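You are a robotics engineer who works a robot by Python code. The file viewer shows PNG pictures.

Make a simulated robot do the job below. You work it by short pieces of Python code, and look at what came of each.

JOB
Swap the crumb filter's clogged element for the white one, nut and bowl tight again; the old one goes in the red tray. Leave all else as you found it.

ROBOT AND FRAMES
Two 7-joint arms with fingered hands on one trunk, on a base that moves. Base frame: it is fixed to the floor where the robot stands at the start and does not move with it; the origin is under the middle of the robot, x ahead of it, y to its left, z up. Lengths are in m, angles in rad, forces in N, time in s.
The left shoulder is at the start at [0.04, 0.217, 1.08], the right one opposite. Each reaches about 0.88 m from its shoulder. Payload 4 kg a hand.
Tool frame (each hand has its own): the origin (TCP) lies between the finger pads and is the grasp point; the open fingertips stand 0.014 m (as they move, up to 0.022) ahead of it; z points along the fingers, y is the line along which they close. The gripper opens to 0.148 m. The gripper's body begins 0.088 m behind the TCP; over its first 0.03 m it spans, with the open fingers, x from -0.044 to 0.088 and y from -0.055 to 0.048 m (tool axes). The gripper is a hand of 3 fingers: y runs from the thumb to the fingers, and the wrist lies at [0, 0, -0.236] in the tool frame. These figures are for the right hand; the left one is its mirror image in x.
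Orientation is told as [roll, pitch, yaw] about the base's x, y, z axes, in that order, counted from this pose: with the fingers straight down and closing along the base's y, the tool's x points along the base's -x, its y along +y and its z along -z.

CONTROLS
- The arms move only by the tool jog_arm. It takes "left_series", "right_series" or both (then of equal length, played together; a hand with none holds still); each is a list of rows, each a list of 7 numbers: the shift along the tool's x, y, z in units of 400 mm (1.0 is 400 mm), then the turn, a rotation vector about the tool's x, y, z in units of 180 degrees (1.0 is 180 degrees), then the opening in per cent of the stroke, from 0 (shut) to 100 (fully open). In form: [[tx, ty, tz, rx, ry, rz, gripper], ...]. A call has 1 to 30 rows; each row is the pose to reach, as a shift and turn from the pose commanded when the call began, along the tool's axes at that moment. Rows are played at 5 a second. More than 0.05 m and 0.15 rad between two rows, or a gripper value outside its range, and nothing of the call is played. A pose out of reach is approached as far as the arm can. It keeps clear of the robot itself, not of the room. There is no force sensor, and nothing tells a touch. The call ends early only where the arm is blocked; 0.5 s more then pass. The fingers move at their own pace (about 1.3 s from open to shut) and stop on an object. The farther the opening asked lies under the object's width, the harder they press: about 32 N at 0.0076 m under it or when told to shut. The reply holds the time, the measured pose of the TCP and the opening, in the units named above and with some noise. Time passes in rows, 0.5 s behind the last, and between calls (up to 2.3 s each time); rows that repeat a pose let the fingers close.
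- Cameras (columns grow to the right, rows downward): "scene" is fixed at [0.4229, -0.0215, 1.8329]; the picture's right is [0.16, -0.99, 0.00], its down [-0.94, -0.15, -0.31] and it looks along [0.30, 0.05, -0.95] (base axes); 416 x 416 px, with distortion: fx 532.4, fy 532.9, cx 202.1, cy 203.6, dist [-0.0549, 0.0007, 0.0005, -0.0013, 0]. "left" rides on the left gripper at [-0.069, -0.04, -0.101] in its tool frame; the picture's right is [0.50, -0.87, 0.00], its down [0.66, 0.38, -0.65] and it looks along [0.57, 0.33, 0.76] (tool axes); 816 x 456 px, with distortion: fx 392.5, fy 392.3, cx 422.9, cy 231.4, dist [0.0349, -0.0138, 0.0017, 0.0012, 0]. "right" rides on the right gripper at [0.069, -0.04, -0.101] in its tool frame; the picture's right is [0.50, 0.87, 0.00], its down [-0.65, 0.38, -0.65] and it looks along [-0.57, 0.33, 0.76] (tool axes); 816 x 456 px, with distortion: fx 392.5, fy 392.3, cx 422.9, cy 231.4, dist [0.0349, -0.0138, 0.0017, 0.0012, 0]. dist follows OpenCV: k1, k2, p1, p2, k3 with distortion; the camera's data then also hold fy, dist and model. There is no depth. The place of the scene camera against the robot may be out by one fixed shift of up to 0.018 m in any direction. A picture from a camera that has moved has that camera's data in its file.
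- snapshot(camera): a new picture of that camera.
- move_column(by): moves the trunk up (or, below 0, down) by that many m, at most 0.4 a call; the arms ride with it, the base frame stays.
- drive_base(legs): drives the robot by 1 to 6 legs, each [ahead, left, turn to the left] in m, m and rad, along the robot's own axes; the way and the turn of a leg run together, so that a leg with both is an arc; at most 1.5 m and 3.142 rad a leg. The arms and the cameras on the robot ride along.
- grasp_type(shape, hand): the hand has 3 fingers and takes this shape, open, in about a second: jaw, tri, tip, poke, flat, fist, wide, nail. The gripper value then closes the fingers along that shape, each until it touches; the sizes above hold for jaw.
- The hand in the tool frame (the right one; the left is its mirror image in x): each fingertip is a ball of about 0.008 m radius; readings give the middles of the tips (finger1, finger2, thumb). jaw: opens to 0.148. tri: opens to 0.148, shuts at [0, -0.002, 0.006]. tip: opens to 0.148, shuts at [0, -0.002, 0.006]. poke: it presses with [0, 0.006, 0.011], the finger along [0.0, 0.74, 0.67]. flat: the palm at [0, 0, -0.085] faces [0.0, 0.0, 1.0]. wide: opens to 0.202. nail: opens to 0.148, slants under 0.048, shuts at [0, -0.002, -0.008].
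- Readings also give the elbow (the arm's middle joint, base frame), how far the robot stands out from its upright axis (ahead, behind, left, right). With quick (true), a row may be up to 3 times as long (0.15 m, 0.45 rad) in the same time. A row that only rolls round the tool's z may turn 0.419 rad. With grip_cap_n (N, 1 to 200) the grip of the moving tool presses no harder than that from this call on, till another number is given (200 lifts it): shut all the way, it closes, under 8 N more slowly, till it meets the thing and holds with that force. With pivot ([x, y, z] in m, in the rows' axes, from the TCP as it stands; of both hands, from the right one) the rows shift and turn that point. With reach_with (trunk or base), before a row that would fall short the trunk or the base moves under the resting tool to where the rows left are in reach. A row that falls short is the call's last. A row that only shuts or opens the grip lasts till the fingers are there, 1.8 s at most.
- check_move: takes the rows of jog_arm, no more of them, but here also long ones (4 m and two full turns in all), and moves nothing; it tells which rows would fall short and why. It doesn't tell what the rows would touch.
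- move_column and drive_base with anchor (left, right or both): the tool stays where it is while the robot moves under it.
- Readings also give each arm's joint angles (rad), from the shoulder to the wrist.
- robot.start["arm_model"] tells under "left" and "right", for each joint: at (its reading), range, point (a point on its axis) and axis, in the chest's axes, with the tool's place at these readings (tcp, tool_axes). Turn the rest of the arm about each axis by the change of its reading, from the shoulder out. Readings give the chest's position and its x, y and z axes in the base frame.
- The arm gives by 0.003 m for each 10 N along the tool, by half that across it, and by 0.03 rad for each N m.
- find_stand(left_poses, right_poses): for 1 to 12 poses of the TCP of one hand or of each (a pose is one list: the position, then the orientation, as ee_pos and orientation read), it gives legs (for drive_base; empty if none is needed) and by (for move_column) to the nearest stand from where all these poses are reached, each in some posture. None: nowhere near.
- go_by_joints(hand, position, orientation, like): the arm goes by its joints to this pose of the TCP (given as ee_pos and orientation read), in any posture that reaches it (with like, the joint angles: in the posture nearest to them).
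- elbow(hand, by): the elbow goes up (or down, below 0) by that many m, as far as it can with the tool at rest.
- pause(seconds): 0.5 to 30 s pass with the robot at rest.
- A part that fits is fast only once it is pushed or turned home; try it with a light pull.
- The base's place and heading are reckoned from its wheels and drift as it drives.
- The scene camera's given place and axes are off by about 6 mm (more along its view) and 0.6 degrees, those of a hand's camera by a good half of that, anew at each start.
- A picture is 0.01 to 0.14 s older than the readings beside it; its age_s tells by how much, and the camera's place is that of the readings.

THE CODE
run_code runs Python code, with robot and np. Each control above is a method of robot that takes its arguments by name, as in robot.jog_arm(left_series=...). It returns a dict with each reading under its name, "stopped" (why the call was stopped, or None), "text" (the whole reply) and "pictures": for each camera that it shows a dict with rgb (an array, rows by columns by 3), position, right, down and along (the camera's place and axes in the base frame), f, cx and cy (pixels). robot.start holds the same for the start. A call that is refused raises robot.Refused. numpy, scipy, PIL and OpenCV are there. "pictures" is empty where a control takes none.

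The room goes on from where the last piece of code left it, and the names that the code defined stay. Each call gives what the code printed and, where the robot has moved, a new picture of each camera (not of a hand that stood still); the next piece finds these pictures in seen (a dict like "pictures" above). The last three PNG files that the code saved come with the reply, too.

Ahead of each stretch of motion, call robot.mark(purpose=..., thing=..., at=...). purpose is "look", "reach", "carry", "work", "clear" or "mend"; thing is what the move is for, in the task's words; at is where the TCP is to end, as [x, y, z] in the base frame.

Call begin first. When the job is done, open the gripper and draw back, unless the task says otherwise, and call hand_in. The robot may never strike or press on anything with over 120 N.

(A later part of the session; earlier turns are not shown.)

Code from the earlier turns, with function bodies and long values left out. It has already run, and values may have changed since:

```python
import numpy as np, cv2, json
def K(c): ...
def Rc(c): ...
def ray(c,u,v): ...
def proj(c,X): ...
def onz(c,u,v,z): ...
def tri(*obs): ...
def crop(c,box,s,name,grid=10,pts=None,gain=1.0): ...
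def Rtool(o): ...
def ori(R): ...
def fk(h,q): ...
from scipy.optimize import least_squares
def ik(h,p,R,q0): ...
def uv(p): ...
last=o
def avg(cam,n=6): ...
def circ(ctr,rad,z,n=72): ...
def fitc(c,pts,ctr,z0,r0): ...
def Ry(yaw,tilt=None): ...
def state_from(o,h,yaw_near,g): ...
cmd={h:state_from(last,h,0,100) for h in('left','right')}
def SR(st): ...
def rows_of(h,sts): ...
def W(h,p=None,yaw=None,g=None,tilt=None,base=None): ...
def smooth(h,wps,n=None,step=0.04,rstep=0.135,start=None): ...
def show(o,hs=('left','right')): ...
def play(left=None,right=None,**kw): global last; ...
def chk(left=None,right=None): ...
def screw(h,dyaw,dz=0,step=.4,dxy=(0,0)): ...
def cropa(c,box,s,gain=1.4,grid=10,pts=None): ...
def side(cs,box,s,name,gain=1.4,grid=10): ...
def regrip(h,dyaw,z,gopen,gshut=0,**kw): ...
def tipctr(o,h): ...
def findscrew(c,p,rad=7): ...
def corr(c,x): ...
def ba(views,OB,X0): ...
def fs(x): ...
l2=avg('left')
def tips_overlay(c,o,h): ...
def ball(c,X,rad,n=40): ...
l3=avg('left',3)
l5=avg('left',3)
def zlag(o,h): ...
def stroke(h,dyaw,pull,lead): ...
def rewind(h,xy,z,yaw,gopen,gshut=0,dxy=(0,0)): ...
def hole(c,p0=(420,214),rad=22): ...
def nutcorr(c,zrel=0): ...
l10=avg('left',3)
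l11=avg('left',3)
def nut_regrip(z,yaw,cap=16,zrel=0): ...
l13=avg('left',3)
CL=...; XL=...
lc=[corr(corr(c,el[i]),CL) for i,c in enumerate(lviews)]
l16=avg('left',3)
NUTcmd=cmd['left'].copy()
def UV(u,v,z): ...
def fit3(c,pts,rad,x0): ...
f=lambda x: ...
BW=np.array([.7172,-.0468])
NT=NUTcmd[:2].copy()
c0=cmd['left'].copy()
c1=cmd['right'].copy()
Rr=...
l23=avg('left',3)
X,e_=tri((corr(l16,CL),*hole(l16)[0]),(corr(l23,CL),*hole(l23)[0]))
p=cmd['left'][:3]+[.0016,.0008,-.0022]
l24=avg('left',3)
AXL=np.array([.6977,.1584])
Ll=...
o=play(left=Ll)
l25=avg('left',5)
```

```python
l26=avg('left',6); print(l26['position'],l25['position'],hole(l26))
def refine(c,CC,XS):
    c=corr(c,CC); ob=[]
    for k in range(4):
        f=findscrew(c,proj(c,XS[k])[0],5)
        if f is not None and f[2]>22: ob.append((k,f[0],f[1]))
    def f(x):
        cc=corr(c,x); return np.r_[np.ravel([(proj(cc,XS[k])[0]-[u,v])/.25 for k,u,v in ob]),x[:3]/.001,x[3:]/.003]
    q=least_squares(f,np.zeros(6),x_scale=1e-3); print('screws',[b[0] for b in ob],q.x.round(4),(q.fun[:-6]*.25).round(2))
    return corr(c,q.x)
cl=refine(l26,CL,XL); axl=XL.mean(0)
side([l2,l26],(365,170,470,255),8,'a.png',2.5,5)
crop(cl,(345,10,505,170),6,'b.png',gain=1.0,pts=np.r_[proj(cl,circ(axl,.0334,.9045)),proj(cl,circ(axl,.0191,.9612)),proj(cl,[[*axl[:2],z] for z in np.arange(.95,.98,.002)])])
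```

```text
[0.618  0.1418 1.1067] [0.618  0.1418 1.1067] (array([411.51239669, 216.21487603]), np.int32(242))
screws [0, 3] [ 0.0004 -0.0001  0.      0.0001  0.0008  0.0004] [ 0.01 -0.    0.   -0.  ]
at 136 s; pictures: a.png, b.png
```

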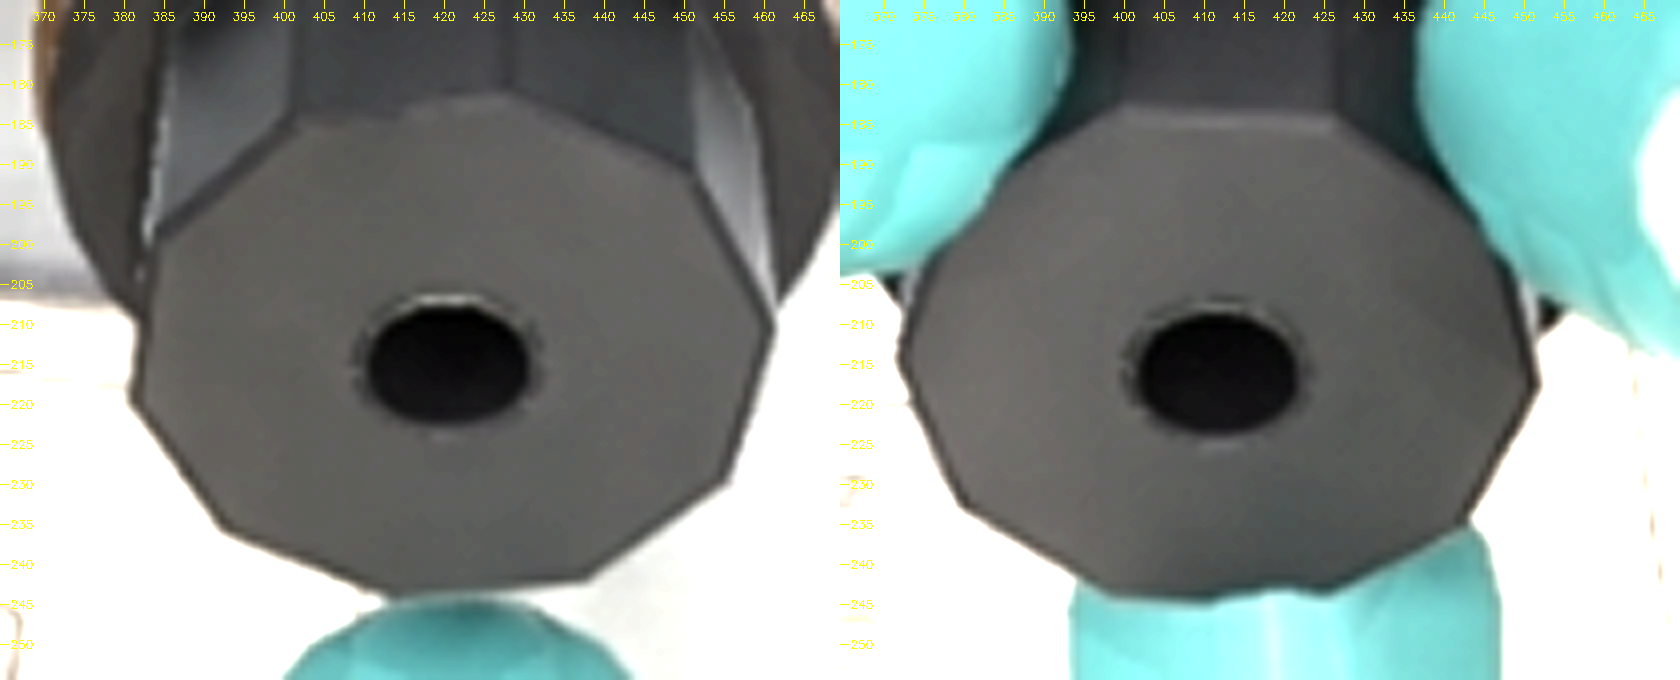

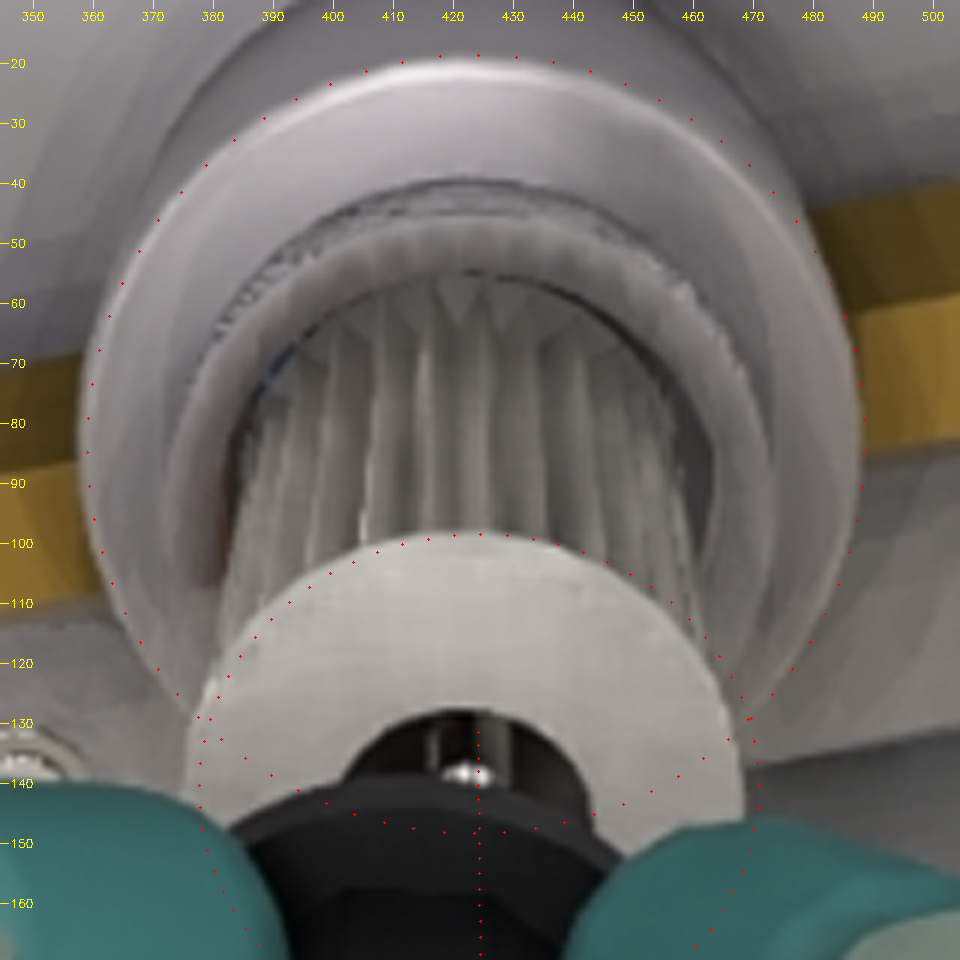

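```python
def deca(c,pts,R=None,xy=None,z0=.98):
    pts=np.array(pts,float)
    def model(x):
        t=x[3]+np.arange(10)*np.pi/5; RR=x[4] if R is None else R
        return proj(c,np.c_[x[0]+RR*np.cos(t),x[1]+RR*np.sin(t),np.full(10,x[2])])
    def f(x):
        M=model(x); d=pts[:,None]-M[None]; k=np.linalg.norm(d,axis=2).argmin(1); r_=d[np.arange(len(pts)),k].ravel()
        return np.r_[r_,((x[:2]-xy)*1e4 if xy is not None else []),(x[4]-.013)*1e-2]
    best=None
    for ph in np.arange(0,.62,.1):
        X0=onz(c,*pts.mean(0),z0); q=least_squares(f,[X0[0],X0[1],z0,ph,.013],x_scale=[1e-3,1e-3,1e-3,.1,1e-3])
        if best is None or q.cost<best.cost: best=q
    return best.x,np.abs(best.fun).max()
x2,e2=deca(lc[1],[(380.7,219.5),(392.3,236.3),(413.5,244.7),(438.3,242.3),(455.7,230.3),(461.7,210.3),(451,190.5),(427.5,181),(401.5,183.7),(383.7,198.5)],xy=axl[:2],z0=.984); print(x2.round(4),e2)
x3,e3=deca(cl,[(371.6,214.3),(379.2,233),(398,244.3),(443,234.5),(452,217.7),(426.5,184),(400,182.7)],R=x2[4],z0=1.007); print(x3.round(4),e3)
p,Rw,_=tips_overlay(l26,last,'left'); print('tcp',p.round(4),'axis',axl.round(4))
print('flange front',[onz(cl,414,138.3,x3[2]-.0228).round(4)], 'seated',onz(lc[1],420.5,136.6,x2[2]-.0228).round(4), cl['along'], lc[1]['along'])
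```

```text
[0.696  0.1584 0.9849 0.3572 0.0134] 0.8857764800670509
[0.6991 0.1546 1.0055 0.4384 0.013 ] 0.72264324124842
tcp [0.6969 0.1561 1.0061] axis [0.696  0.1584 0.8738]
flange front [array([0.683 , 0.1524, 0.9827])] seated [0.6821 0.1502 0.9621] [ 0.64509374  0.11720608 -0.75502048] [ 0.56217359  0.33492447 -0.75619111]
at 136 s; pictures: none, as the robot has not moved
```

```python
p=cmd['left'][:3]+[-.003,.0031,-.0055]
o=play(left=[W('left',p)]*1)
```

```text
left t 137.0 pos [0.6938 0.1618 1.0018] yaw 3.846 err mm [-0.9  0.3 -0.7] rot err [-0.004  0.    -0.006] w 0.0197 j7 2.953 stopped None
at 137 s; pictures: scene, left
```

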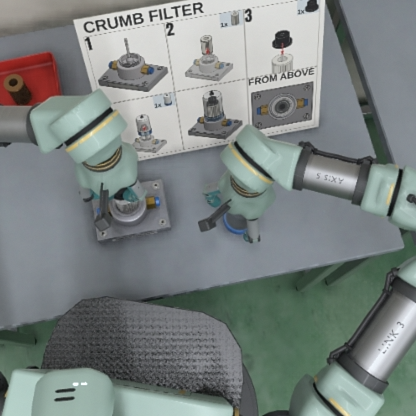

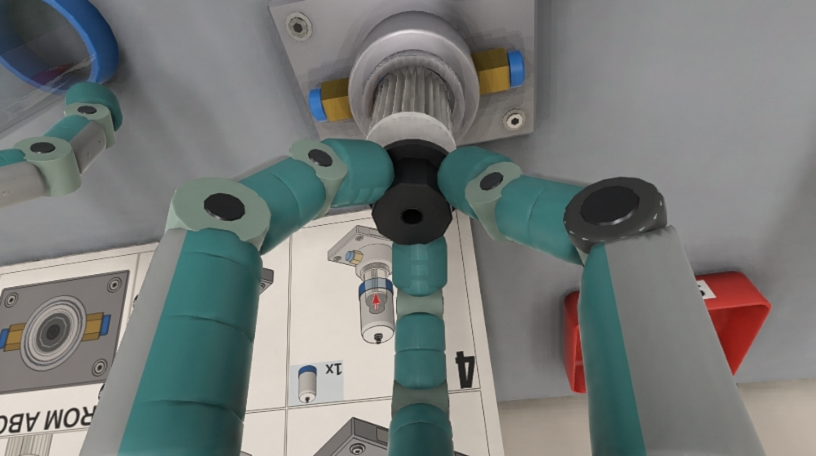

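```python
l27=avg('left',6); cl=refine(l27,CL,XL); hp=hole(l27)[0]; print(hp)
p_,Rw,_=tips_overlay(l27,last,'left')
dcam=np.linalg.norm(x3[:3]-refine(l26,CL,XL)['position'])
o_,d_=ray(cl,*(hp+ (proj(refine(l26,CL,XL),x3[:3])[0]-hole(l26)[0]))); nut=o_+d_*dcam; print('nut',nut.round(4),'tcp',p_.round(4),'axis',axl.round(4))
crop(cl,(345,10,505,250),5,'b.png',gain=1.3,pts=np.r_[proj(cl,circ(axl,.0334,.9045)),proj(cl,circ(axl,.0191,.9612)),proj(cl,[[*axl[:2],z] for z in np.arange(.95,1.0,.002)])])
```

```text
screws [0, 3] [-0.0005 -0.0002 -0.0006  0.0009 -0.0008 -0.0007] [-0.04 -0.    0.02 -0.01]
[411.46473029 215.97095436]
screws [0, 3] [ 0.0004 -0.0001  0.      0.0001  0.0008  0.0004] [ 0.01 -0.    0.   -0.  ]
screws [0, 3] [ 0.0004 -0.0001  0.      0.0001  0.0008  0.0004] [ 0.01 -0.    0.   -0.  ]
nut [0.6952 0.159  1.0006] tcp [0.6936 0.1617 1.001 ] axis [0.696  0.1584 0.8738]
at 137 s; pictures: b.png
```

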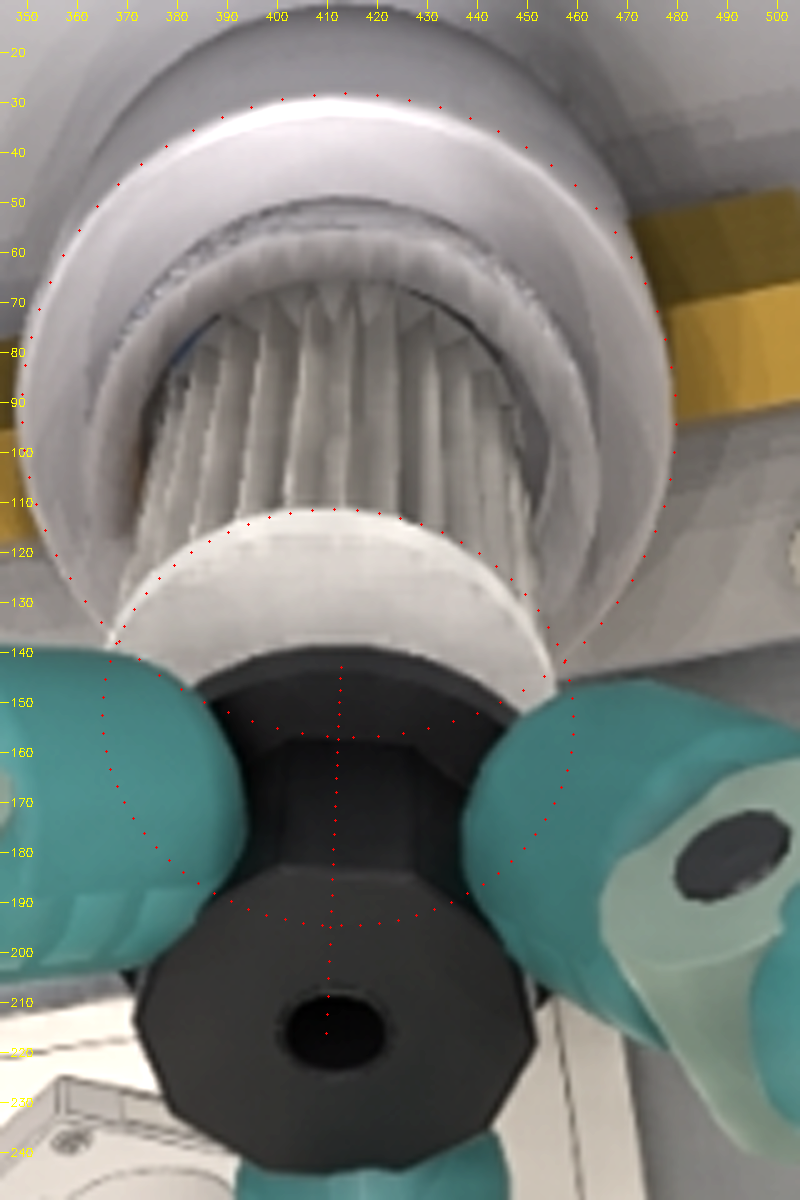

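```python
xy=cmd['left'][:2]+[.0007,-.001]
o=play(left=[W('left',[*xy,z]) for z in(1.001,.9985,.996,.9935)]); print(zlag(o,'left')[0],tipctr(o,'left'))
l28=avg('left',4); print(hole(l28)); side([l27,l28],(340,20,500,260),5,'a.png',1.3)
```

```text
left t 138.1 pos [0.6947 0.1596 0.9932] yaw 3.846 err mm [-0.7 -0.9 -0.3] rot err [-0.004  0.    -0.006] w 0.0197 j7 2.964 stopped None
-0.00046552366500007825 (array([0.00043225, 0.00264903, 0.00573333]), np.float64(0.018074951485755136), array([0.69678179, 0.15786282, 0.98747954]))
(array([411.58506224, 216.23236515]), np.int32(241))
at 138 s; pictures: scene, left, a.png
```

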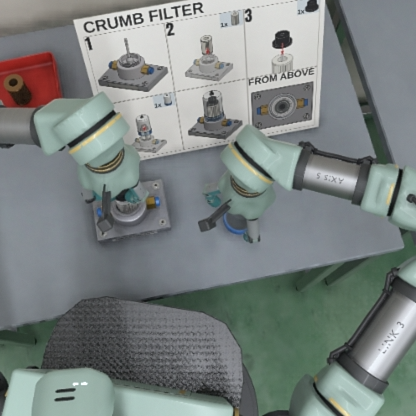

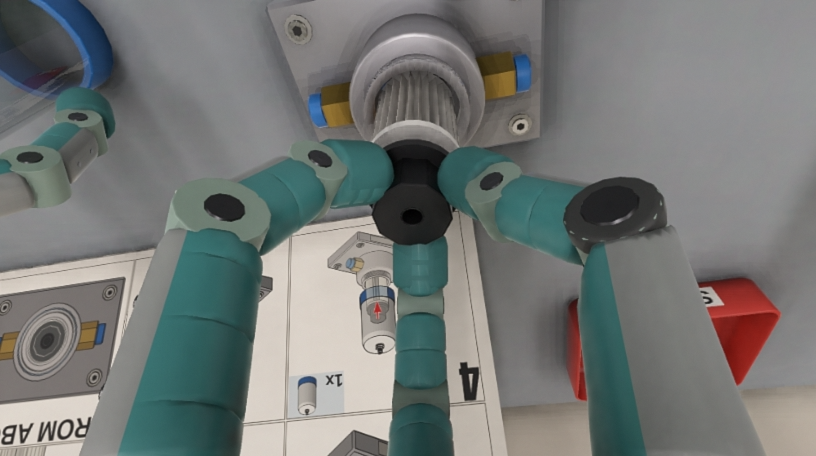

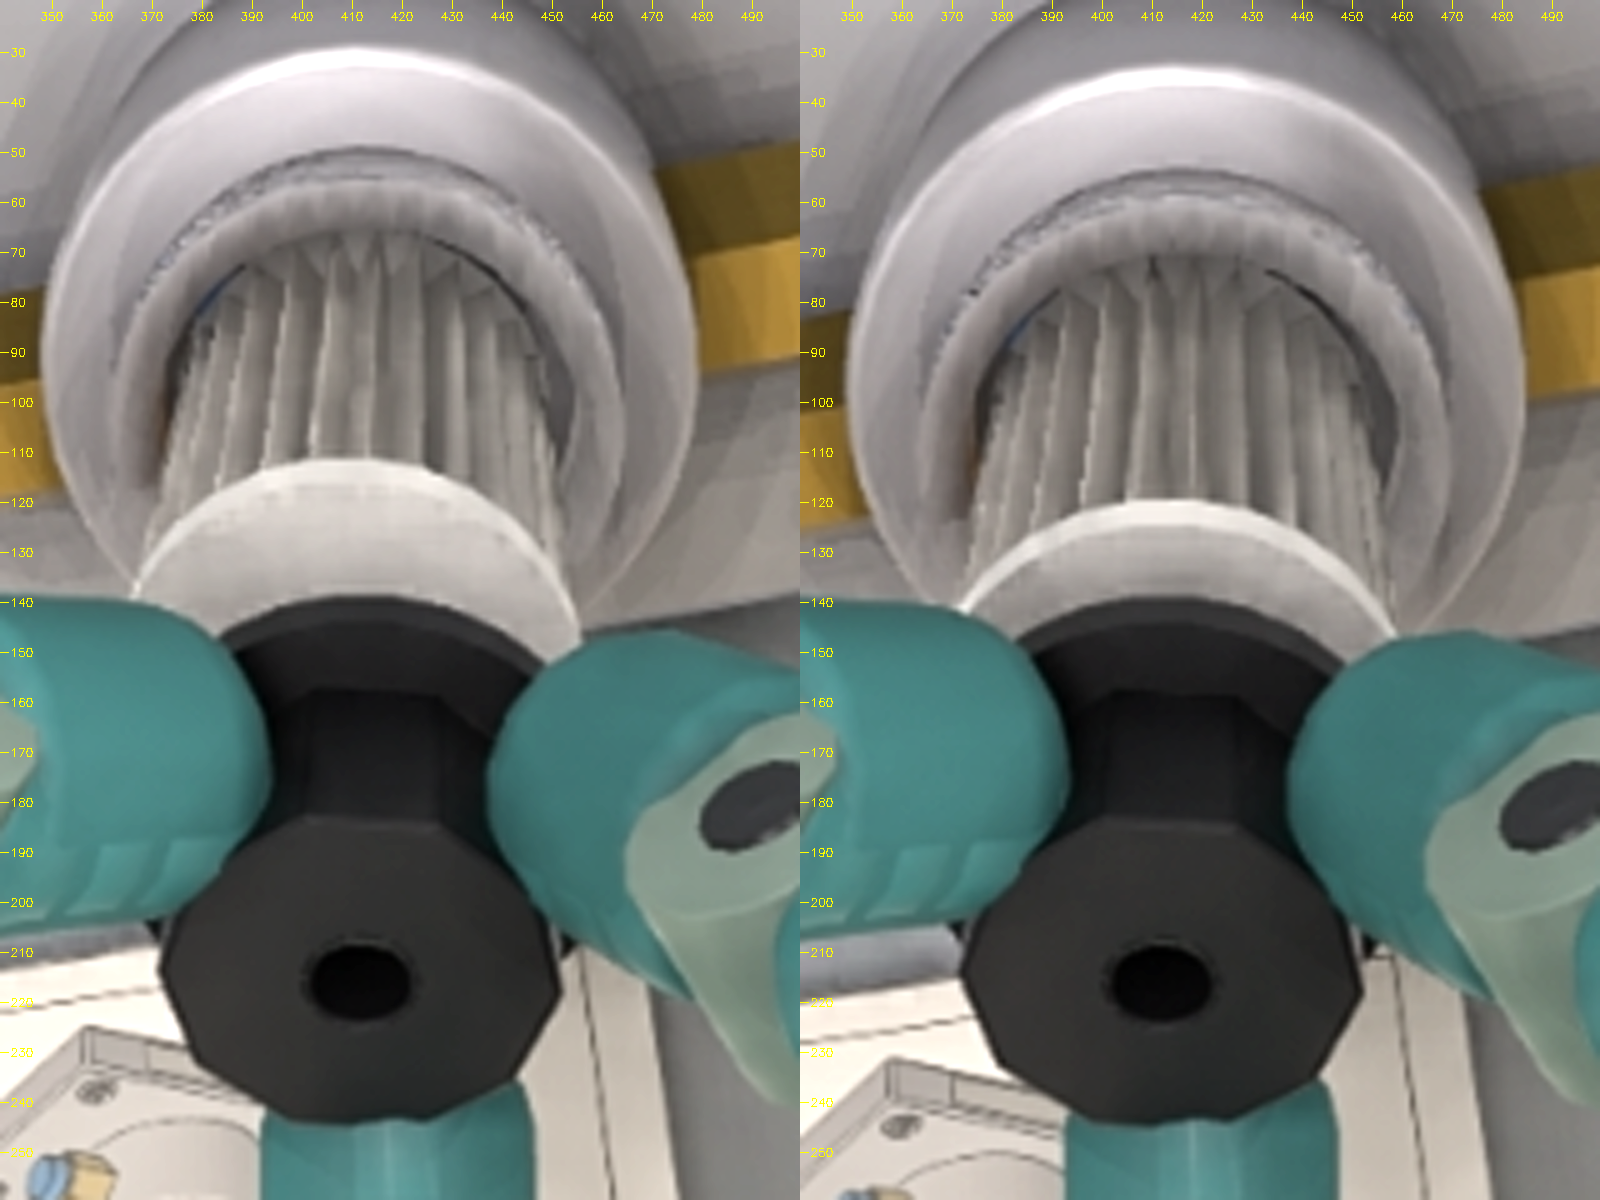

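```python
robot.mark(purpose="work",thing="nut: screw on",at=[.6962,.1584,0.985])
o=play(left=[W('left',[*xy,z]) for z in(.9905,.9875)]); print(zlag(o,'left')[0])
l29=avg('left',3)
def screw_about(h,off,dyaw,dz,step=.4):
    c=cmd[h]; off=np.r_[off,0]; a=c[:3]+SR(c)@off; rows=screw(h,dyaw,dz,step)
    for st in rows: st[:2]=(a-SR(st)@off)[:2]
    return rows
try: o=play(left=screw_about('left',[.0001,.0029],-5.9,-.001))
except robot.Refused as e:
    print('refused',e); o=None
if o:
    print(zlag(o,'left')[0],tipctr(o,'left'),o['left_fingertips'])
    l30=avg('left',3); print(hole(l30)); side([l29,l30],(340,60,500,260),5,'a.png',1.3)
```

```text
left t 139.1 pos [0.6948 0.1612 0.9868] yaw 3.846 err mm [-0.6  0.7 -0.7] rot err [-0.004  0.    -0.006] w 0.0201 j7 2.969 stopped None
-0.0004655096650001411
left t 142.9 pos [0.6934 0.1605 0.9875] yaw -2.054 err mm [-1.3  0.9  1. ] rot err [-0.004  0.    -0.001] w 0.0206 j7 -2.73 stopped None
0.0008388363950000421 (array([-0.00058679,  0.0029111 ,  0.00463333]), np.float64(0.017717786833523604), array([0.69571143, 0.15862979, 0.982869  ])) [[-0.0174, 0.0085, 0.0045], [0.0159, 0.0094, 0.0044], [-0.0001, -0.0148, 0.005]]
(array([411.51054852, 217.50632911]), np.int32(237))
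at 143 s; pictures: scene, left, a.png
```

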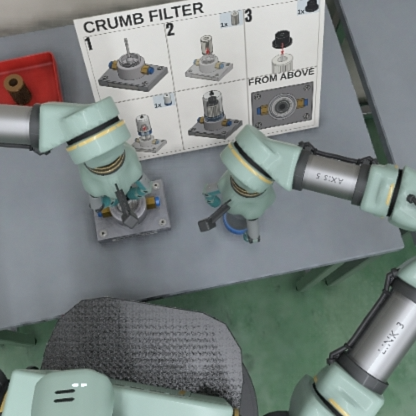

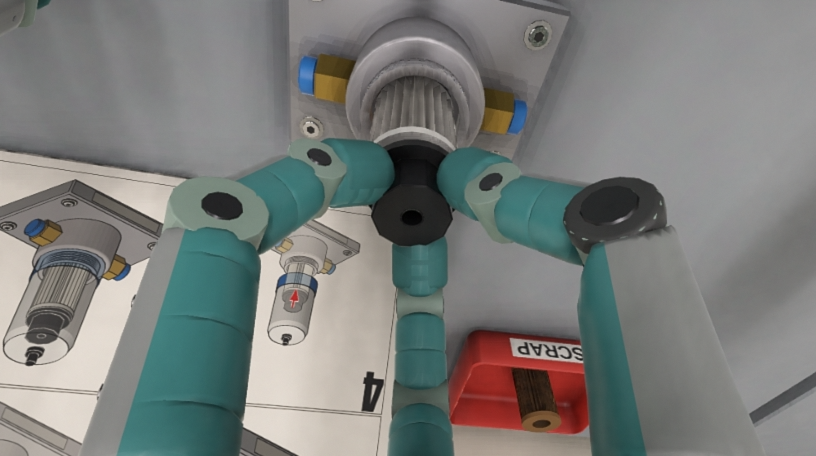

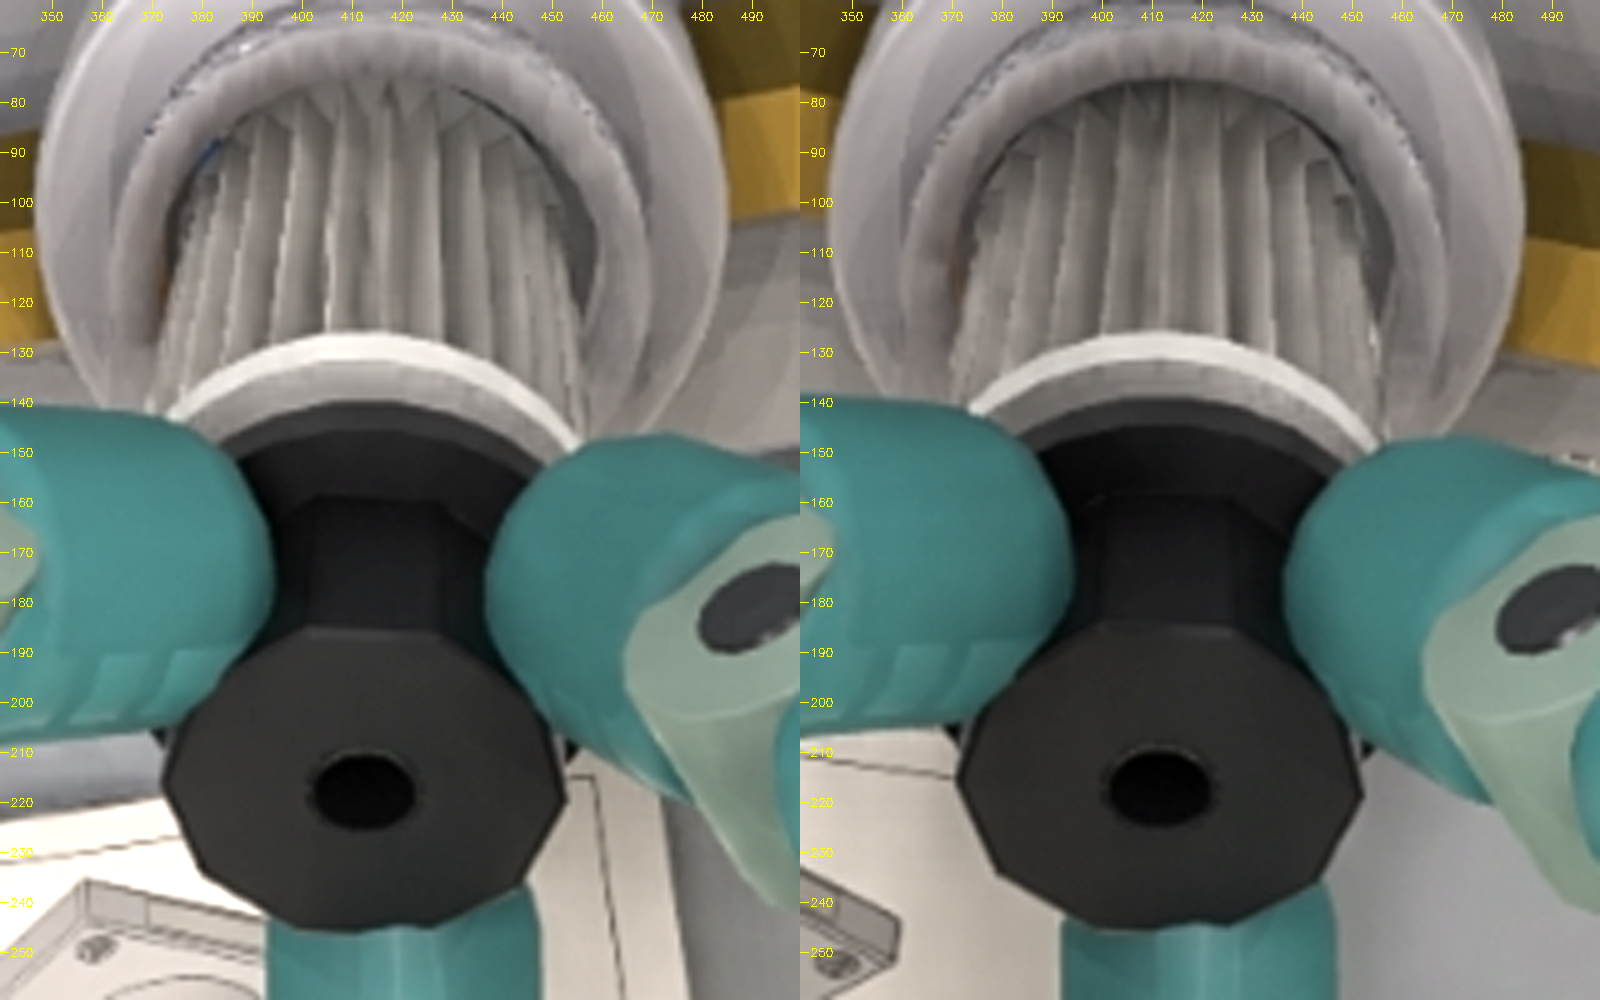

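```python
a=cmd['left'][:3]+SR(cmd['left'])@[.0001,.0029,0]; print(a)
play(left=[W('left',[*cmd['left'][:2],.9875],g=28)])
o=play(left=screw('left',3.8-cmd['left'][3],dxy=a[:2]-cmd['left'][:2]))
l31=avg('left',4); print(hole(l31),nutcorr(l31)); side([l11,l31],(340,60,500,260),5,'a.png',1.3)
```

```text
[0.69736275 0.15836281 0.9865    ]
left t 143.7 pos [0.6939 0.1603 0.9871] yaw -2.053 err mm [-0.8  0.7 -0.4] rot err [-0.003  0.004 -0.003] w 0.0296 j7 -2.724 stopped None
left t 147.6 pos [0.6974 0.1592 0.9881] yaw 3.799 err mm [0.  0.8 0.6] rot err [-0.001  0.004 -0.004] w 0.0412 j7 2.941 stopped None
(array([418.22177419, 211.07258065]), np.int32(248)) [-0.00146728 -0.00104563]
at 148 s; pictures: scene, left, a.png
```

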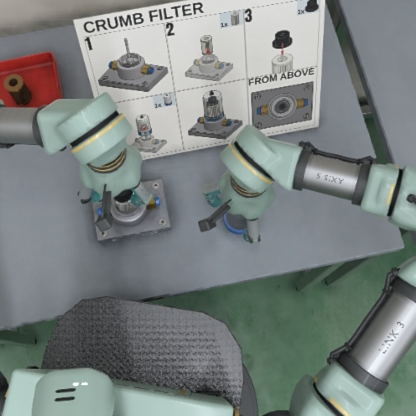

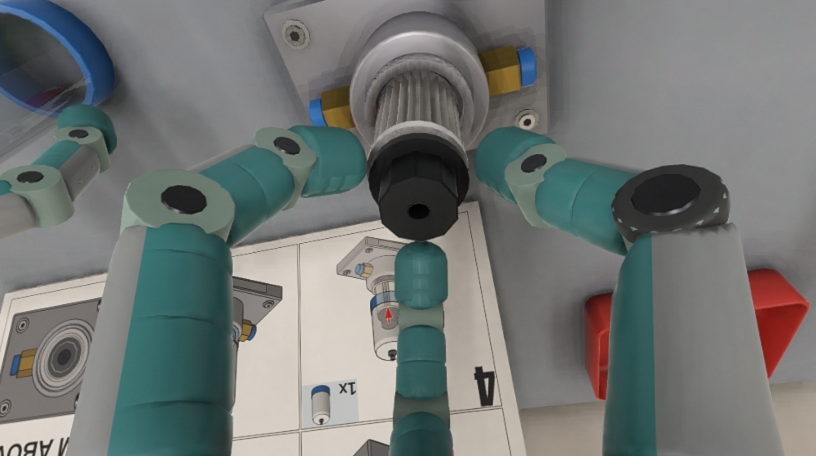

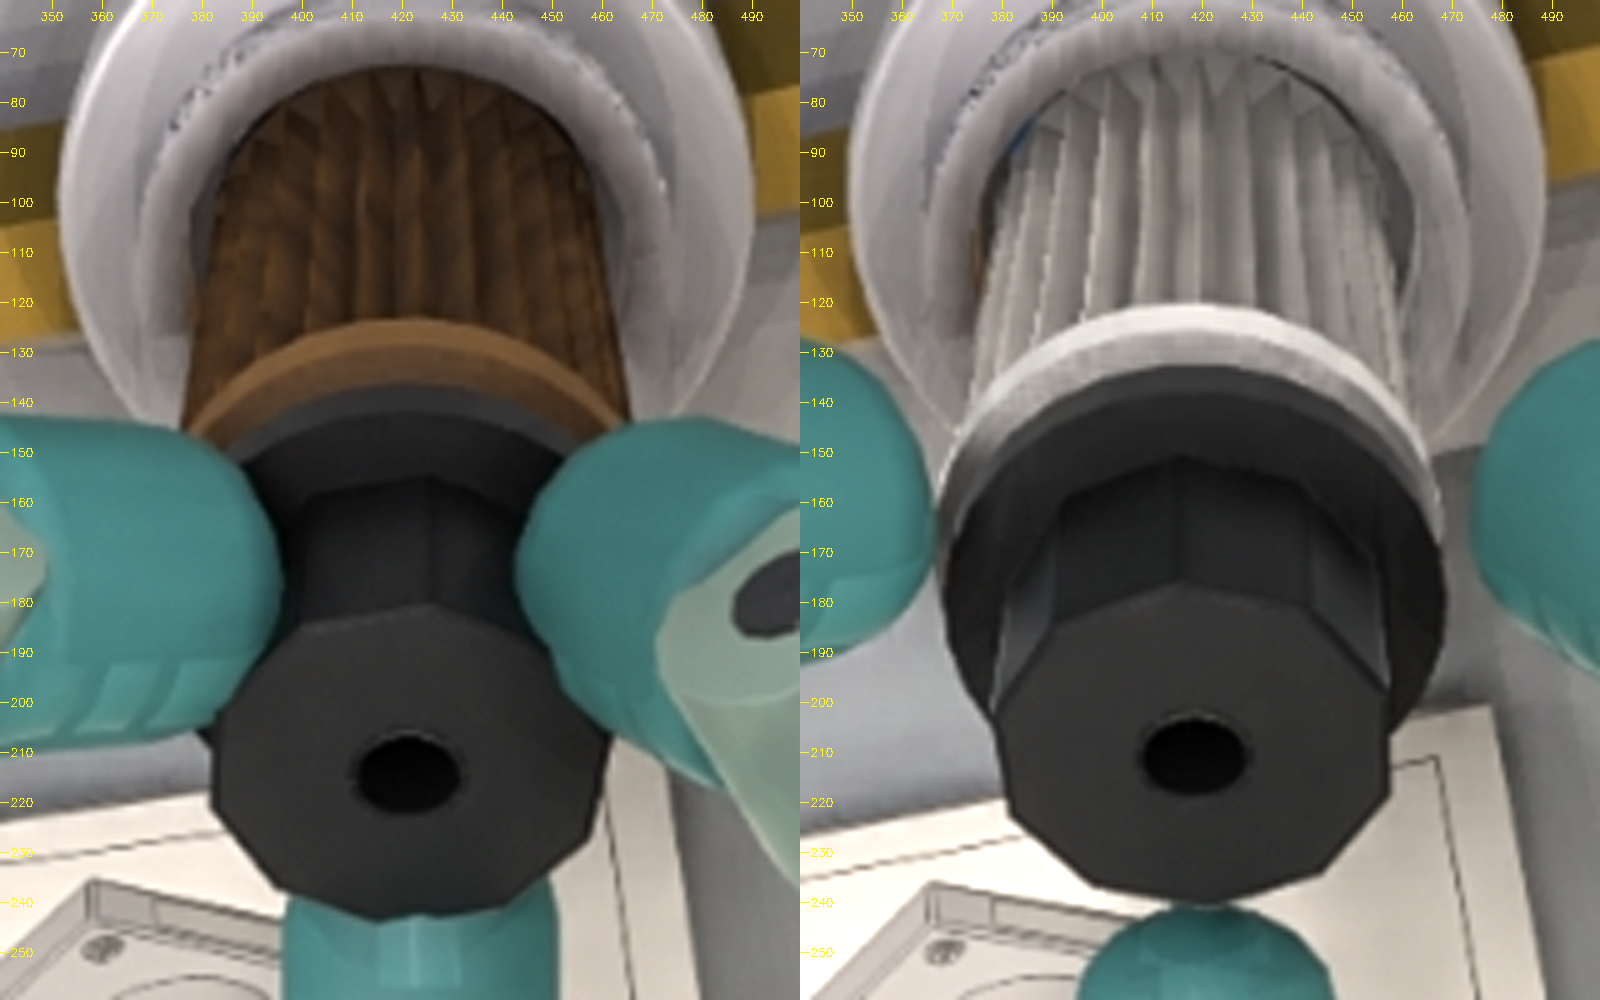

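```python
def gap(c):
    g=c['rgb'].astype(float).mean(2); hp=hole(c)[0]; u=int(round(hp[0]+1)); col=g[105:150,u-5:u+6].mean(1); d=np.diff(col)
    def pk(i): 
        a,b,cc=d[i-1],d[i],d[i+1]; return i+.5+105+.5*(a-cc)/(a-2*b+cc)
    j=int(np.argmin(d[15:-2]))+15; i=int(np.argmax(d[2:j-4]))+2
    return round(pk(i),2),round(pk(j),2),round(pk(j)-pk(i),2),round(hp[1]-pk(i),2)
print([gap(x) for x in(l29,l30,l31)])
d=nutcorr(l31,-.0014); p=cmd['left'][:3]+[*d,-.001]; print(d)
o=play(left=[W('left',p),W('left',p,g=0)],grip_cap_n=16); print(tipctr(o,'left'),o['left_fingertips'])
o=stroke('left',-5.9,-.001,-.001); print(zlag(o,'left')[0],tipctr(o,'left'),o['left_fingertips'])
l32=avg('left',3); print(gap(l32),hole(l32))
o,l33=nut_regrip(0.9855,3.8); print(gap(l33))
o=stroke('left',-5.9,-.001,-.001); print(zlag(o,'left')[0],tipctr(o,'left'),o['left_fingertips'])
l34=avg('left',3); print(gap(l34),hole(l34))
side([l33,l34],(340,60,500,260),5,'a.png',1.3)
```

```text
[(np.float64(126.13), np.float64(139.62), np.float64(13.49), np.float64(91.93)), (np.float64(126.08), np.float64(131.45), np.float64(5.37), np.float64(91.42)), (np.float64(120.4), np.float64(132.48), np.float64(12.08), np.float64(90.67))]
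[-0.00027566 -0.00088048]
left t 149.1 pos [0.6968 0.156  0.9858] yaw 3.795 err mm [-0.3 -1.5 -0.7] rot err [-0.005  0.002 -0.005] w 0.0219 j7 2.944 stopped None
(array([ 0.00013064, -0.00061696,  0.0062    ]), np.float64(0.018883068341196806), array([0.69655696, 0.15658317, 0.97960012])) [[-0.016, 0.0092, 0.0061], [0.0162, 0.0093, 0.006], [0.0001, -0.0195, 0.0065]]
left t 152.8 pos [0.6957 0.1577 0.9848] yaw -2.105 err mm [-1.4  0.2  0.3] rot err [-0.005  0.003 -0.005] w 0.0214 j7 -2.779 stopped None
-0.0002159394299999784 (array([-3.39894807e-05,  4.07132582e-04,  5.73333333e-03]), np.float64(0.01851014601171986), array([0.6960625 , 0.15747936, 0.97906782])) [[-0.0161, 0.0096, 0.0065], [0.0162, 0.0093, 0.006], [0.0003, -0.0181, 0.0047]]
(np.float64(125.34), np.float64(136.64), np.float64(11.3), np.float64(90.71)) (array([421.67073171, 216.04878049]), np.int32(246))
left t 153.8 pos [0.6965 0.1577 0.9845] yaw -2.103 err mm [-0.6  0.2 -1. ] rot err [-0.003  0.009  0.001] w 0.0369 j7 -2.777 stopped None
left t 157.4 pos [0.6958 0.1582 0.986 ] yaw 3.800 err mm [-1.3  0.7  0.5] rot err [ 0.     0.008 -0.007] w 0.039 j7 2.958 stopped None
hole [422.9 216.2] corr mm [0.5 0.8]
left t 159.0 pos [0.6961 0.1591 0.9857] yaw 3.793 err mm [-1.5  0.9  0.2] rot err [-0.007  0.006 -0.008] w 0.0207 j7 2.955 stopped None
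(array([0.00062074, 0.00074126, 0.00586667]), np.float64(0.018745987021568544), array([0.69708973, 0.15892262, 0.97983983])) [[-0.0159, 0.0096, 0.0057], [0.0174, 0.0091, 0.0056], [0.0002, -0.018, 0.0063]]
(np.float64(125.46), np.float64(136.56), np.float64(11.1), np.float64(90.78))
left t 162.9 pos [0.695  0.1592 0.9838] yaw -2.101 err mm [-2.6  1.   0.3] rot err [-0.001  0.004 -0.006] w 0.0217 j7 -2.775 stopped None
3.387857000003436e-05 (array([0.00103735, 0.00165555, 0.00566667]), np.float64(0.018570194844823164), array([0.69698468, 0.1592784 , 0.97814465])) [[-0.0157, 0.0097, 0.006], [0.0172, 0.0108, 0.0063], [0.0003, -0.0169, 0.0047]]
(np.float64(126.68), np.float64(137.52), np.float64(10.84), np.float64(90.42)) (array([416.7250996 , 217.10358566]), np.int32(251))
at 163 s; pictures: scene, left, a.png
```

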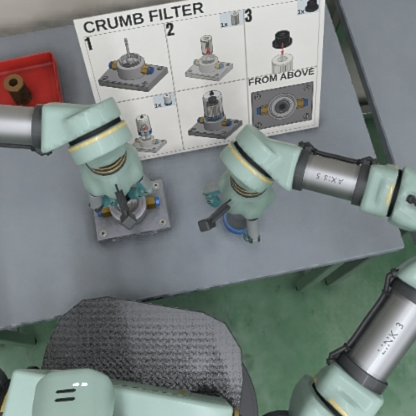

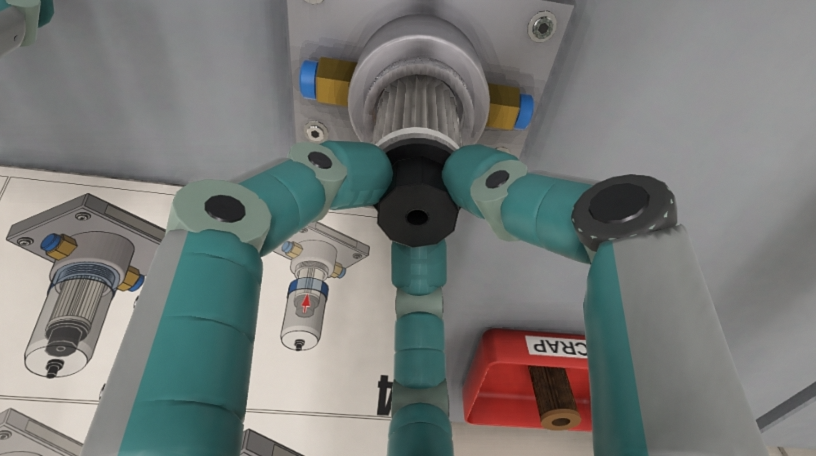

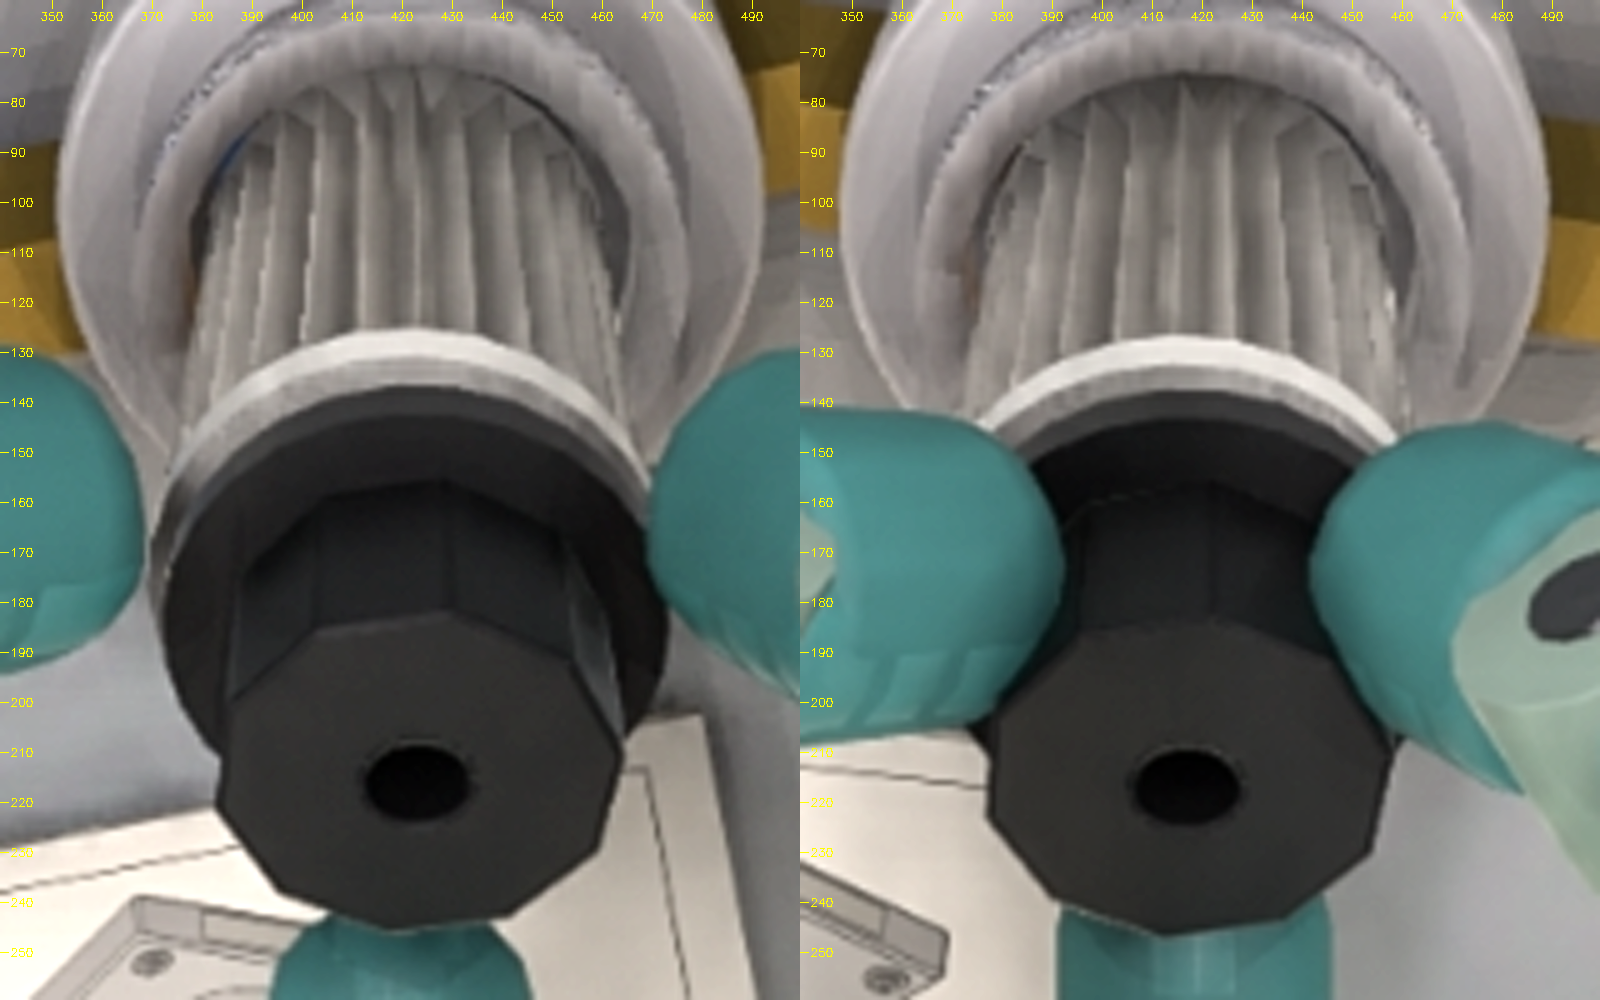

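```python
import io,contextlib
def nutz(c):
    with contextlib.redirect_stdout(io.StringIO()) as b: cc=refine(c,CL,XL)
    o_,d_=ray(cc,*hole(c)[0]); t=np.linalg.lstsq(np.c_[d_,[0,0,-1.]],np.r_[axl[:2],0]-o_,rcond=None)[0]
    return round(t[1]*1000,1),b.getvalue()[:16],round(cc['position'][2],4)
for nme in 'l2 l3 l5 l6 l7 l9 l11 l28 l29 l30 l31 l32 l33 l34'.split(): print(nme,nutz(globals()[nme]))
side([l2,l30,l32,l34],(390,112,450,160),7,'a.png',1.2,5)
side([l5,l29,l31,l33],(390,112,450,160),7,'b.png',1.2,5)
```

```text
l2 (np.float64(985.1), 'screws [1] [ 0.0', np.float64(1.0855))
l3 (np.float64(984.0), 'screws [1, 2] [-', np.float64(1.0835))
l5 (np.float64(985.1), 'screws [0, 3] [ ', np.float64(1.0841))
l6 (np.float64(984.8), 'screws [1] [-0.0', np.float64(1.0845))
l7 (np.float64(986.1), 'screws [0, 3] [-', np.float64(1.0865))
l9 (np.float64(985.1), 'screws [1] [ 0.0', np.float64(1.087))
l11 (np.float64(988.1), 'screws [0, 3] [ ', np.float64(1.0891))
l28 (np.float64(992.4), 'screws [0, 3] [-', np.float64(1.0934))
l29 (np.float64(988.3), 'screws [0, 3] [ ', np.float64(1.0885))
l30 (np.float64(987.1), 'screws [1, 2] [ ', np.float64(1.087))
l31 (np.float64(987.4), 'screws [0, 3] [-', np.float64(1.0887))
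l32 (np.float64(986.5), 'screws [1, 2] [-', np.float64(1.0861))
l33 (np.float64(986.7), 'screws [0, 3] [-', np.float64(1.0855))
l34 (np.float64(985.4), 'screws [1, 2] [-', np.float64(1.0837))
at 163 s; pictures: a.png, b.png
```

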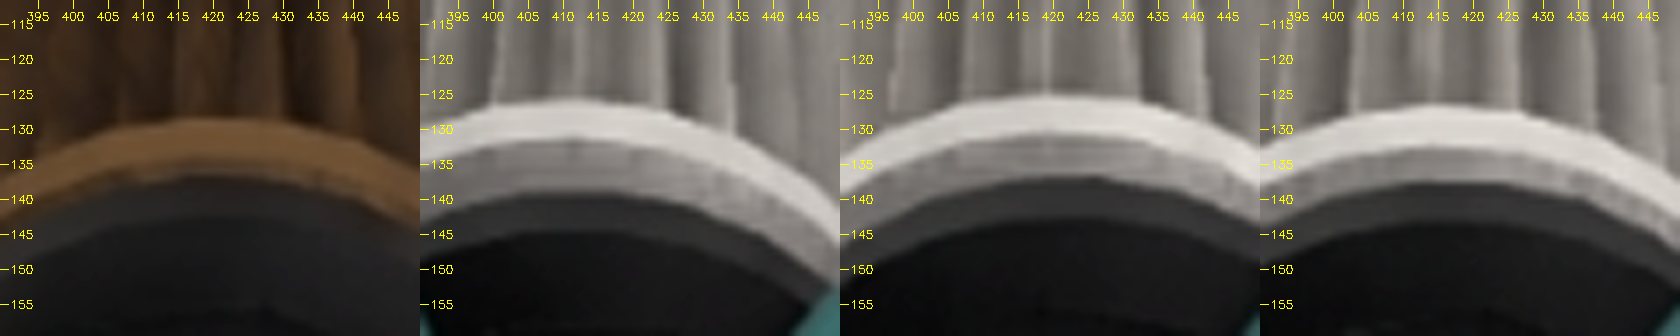

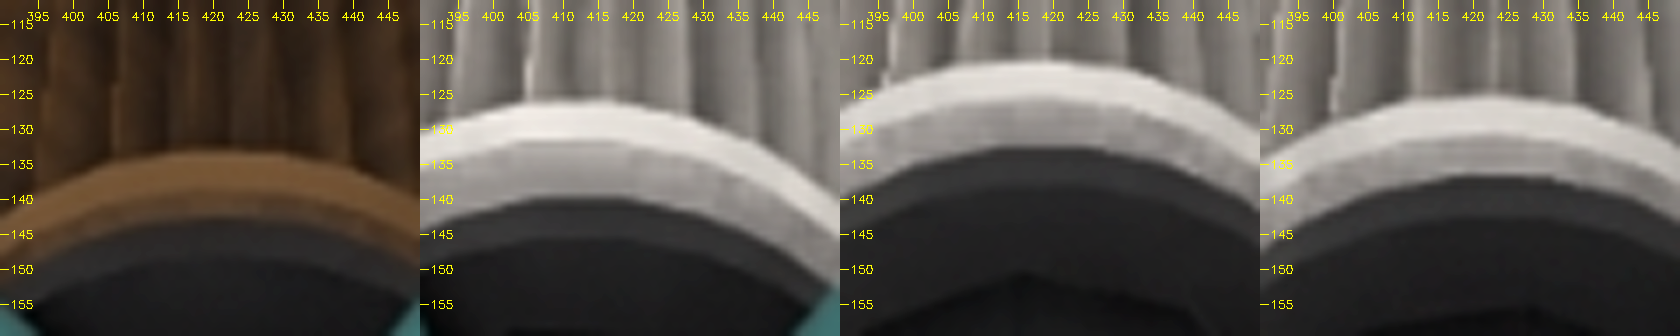

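```python
o,l35=nut_regrip(0.9845,3.8); print(gap(l35),nutz(l35))
l35b=avg('left',3)
o=stroke('left',-5.9,-.001,-.001); print(zlag(o,'left')[0],tipctr(o,'left'),o['left_fingertips'])
l36=avg('left',3); print(gap(l36),hole(l36),nutz(l36))
side([l35b,l36],(340,60,500,260),5,'a.png',1.6)
```

```text
left t 163.7 pos [0.6963 0.1573 0.985 ] yaw -2.101 err mm [-1.3 -0.9  0.5] rot err [-0.001  0.005 -0.004] w 0.0319 j7 -2.777 stopped None
left t 167.7 pos [0.6971 0.1587 0.9849] yaw 3.800 err mm [-0.5  0.5  0.4] rot err [ 0.     0.003 -0.002] w 0.0385 j7 2.974 stopped None
hole [419.3 215.6] corr mm [ 0.4 -0.4]
left t 168.9 pos [0.6973 0.1583 0.9849] yaw 3.798 err mm [-0.3  0.1  0.4] rot err [-0.002  0.003 -0.002] w 0.0222 j7 2.974 stopped None
(array([0.00022449, 0.00082276, 0.0055    ]), np.float64(0.018930029026407454), array([0.69798976, 0.15779977, 0.97939988])) [[-0.0168, 0.0091, 0.0058], [0.0172, 0.0092, 0.0061], [-0.0003, -0.0181, 0.0046]]
(np.float64(126.39), np.float64(136.33), np.float64(9.94), np.float64(89.24)) (np.float64(985.1), 'screws [0, 3] [ ', np.float64(1.0845))
left t 172.7 pos [0.6962 0.1586 0.9817] yaw -2.105 err mm [-1.4  0.4 -0.8] rot err [-0.005 -0.    -0.008] w 0.0218 j7 -2.773 stopped None
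-0.00040685176000010426 (array([-0.00061873,  0.00082261,  0.0058    ]), np.float64(0.018925295841294876), array([0.6966397 , 0.15764793, 0.97590347])) [[-0.017, 0.0103, 0.0064], [0.0162, 0.0095, 0.0064], [-0.0003, -0.0181, 0.0046]]
(np.float64(127.37), np.float64(136.52), np.float64(9.15), np.float64(88.97)) (array([420.        , 216.34693878]), np.int32(245)) (np.float64(984.2), 'screws [1, 2] [-', np.float64(1.0822))
at 173 s; pictures: scene, a.png
```

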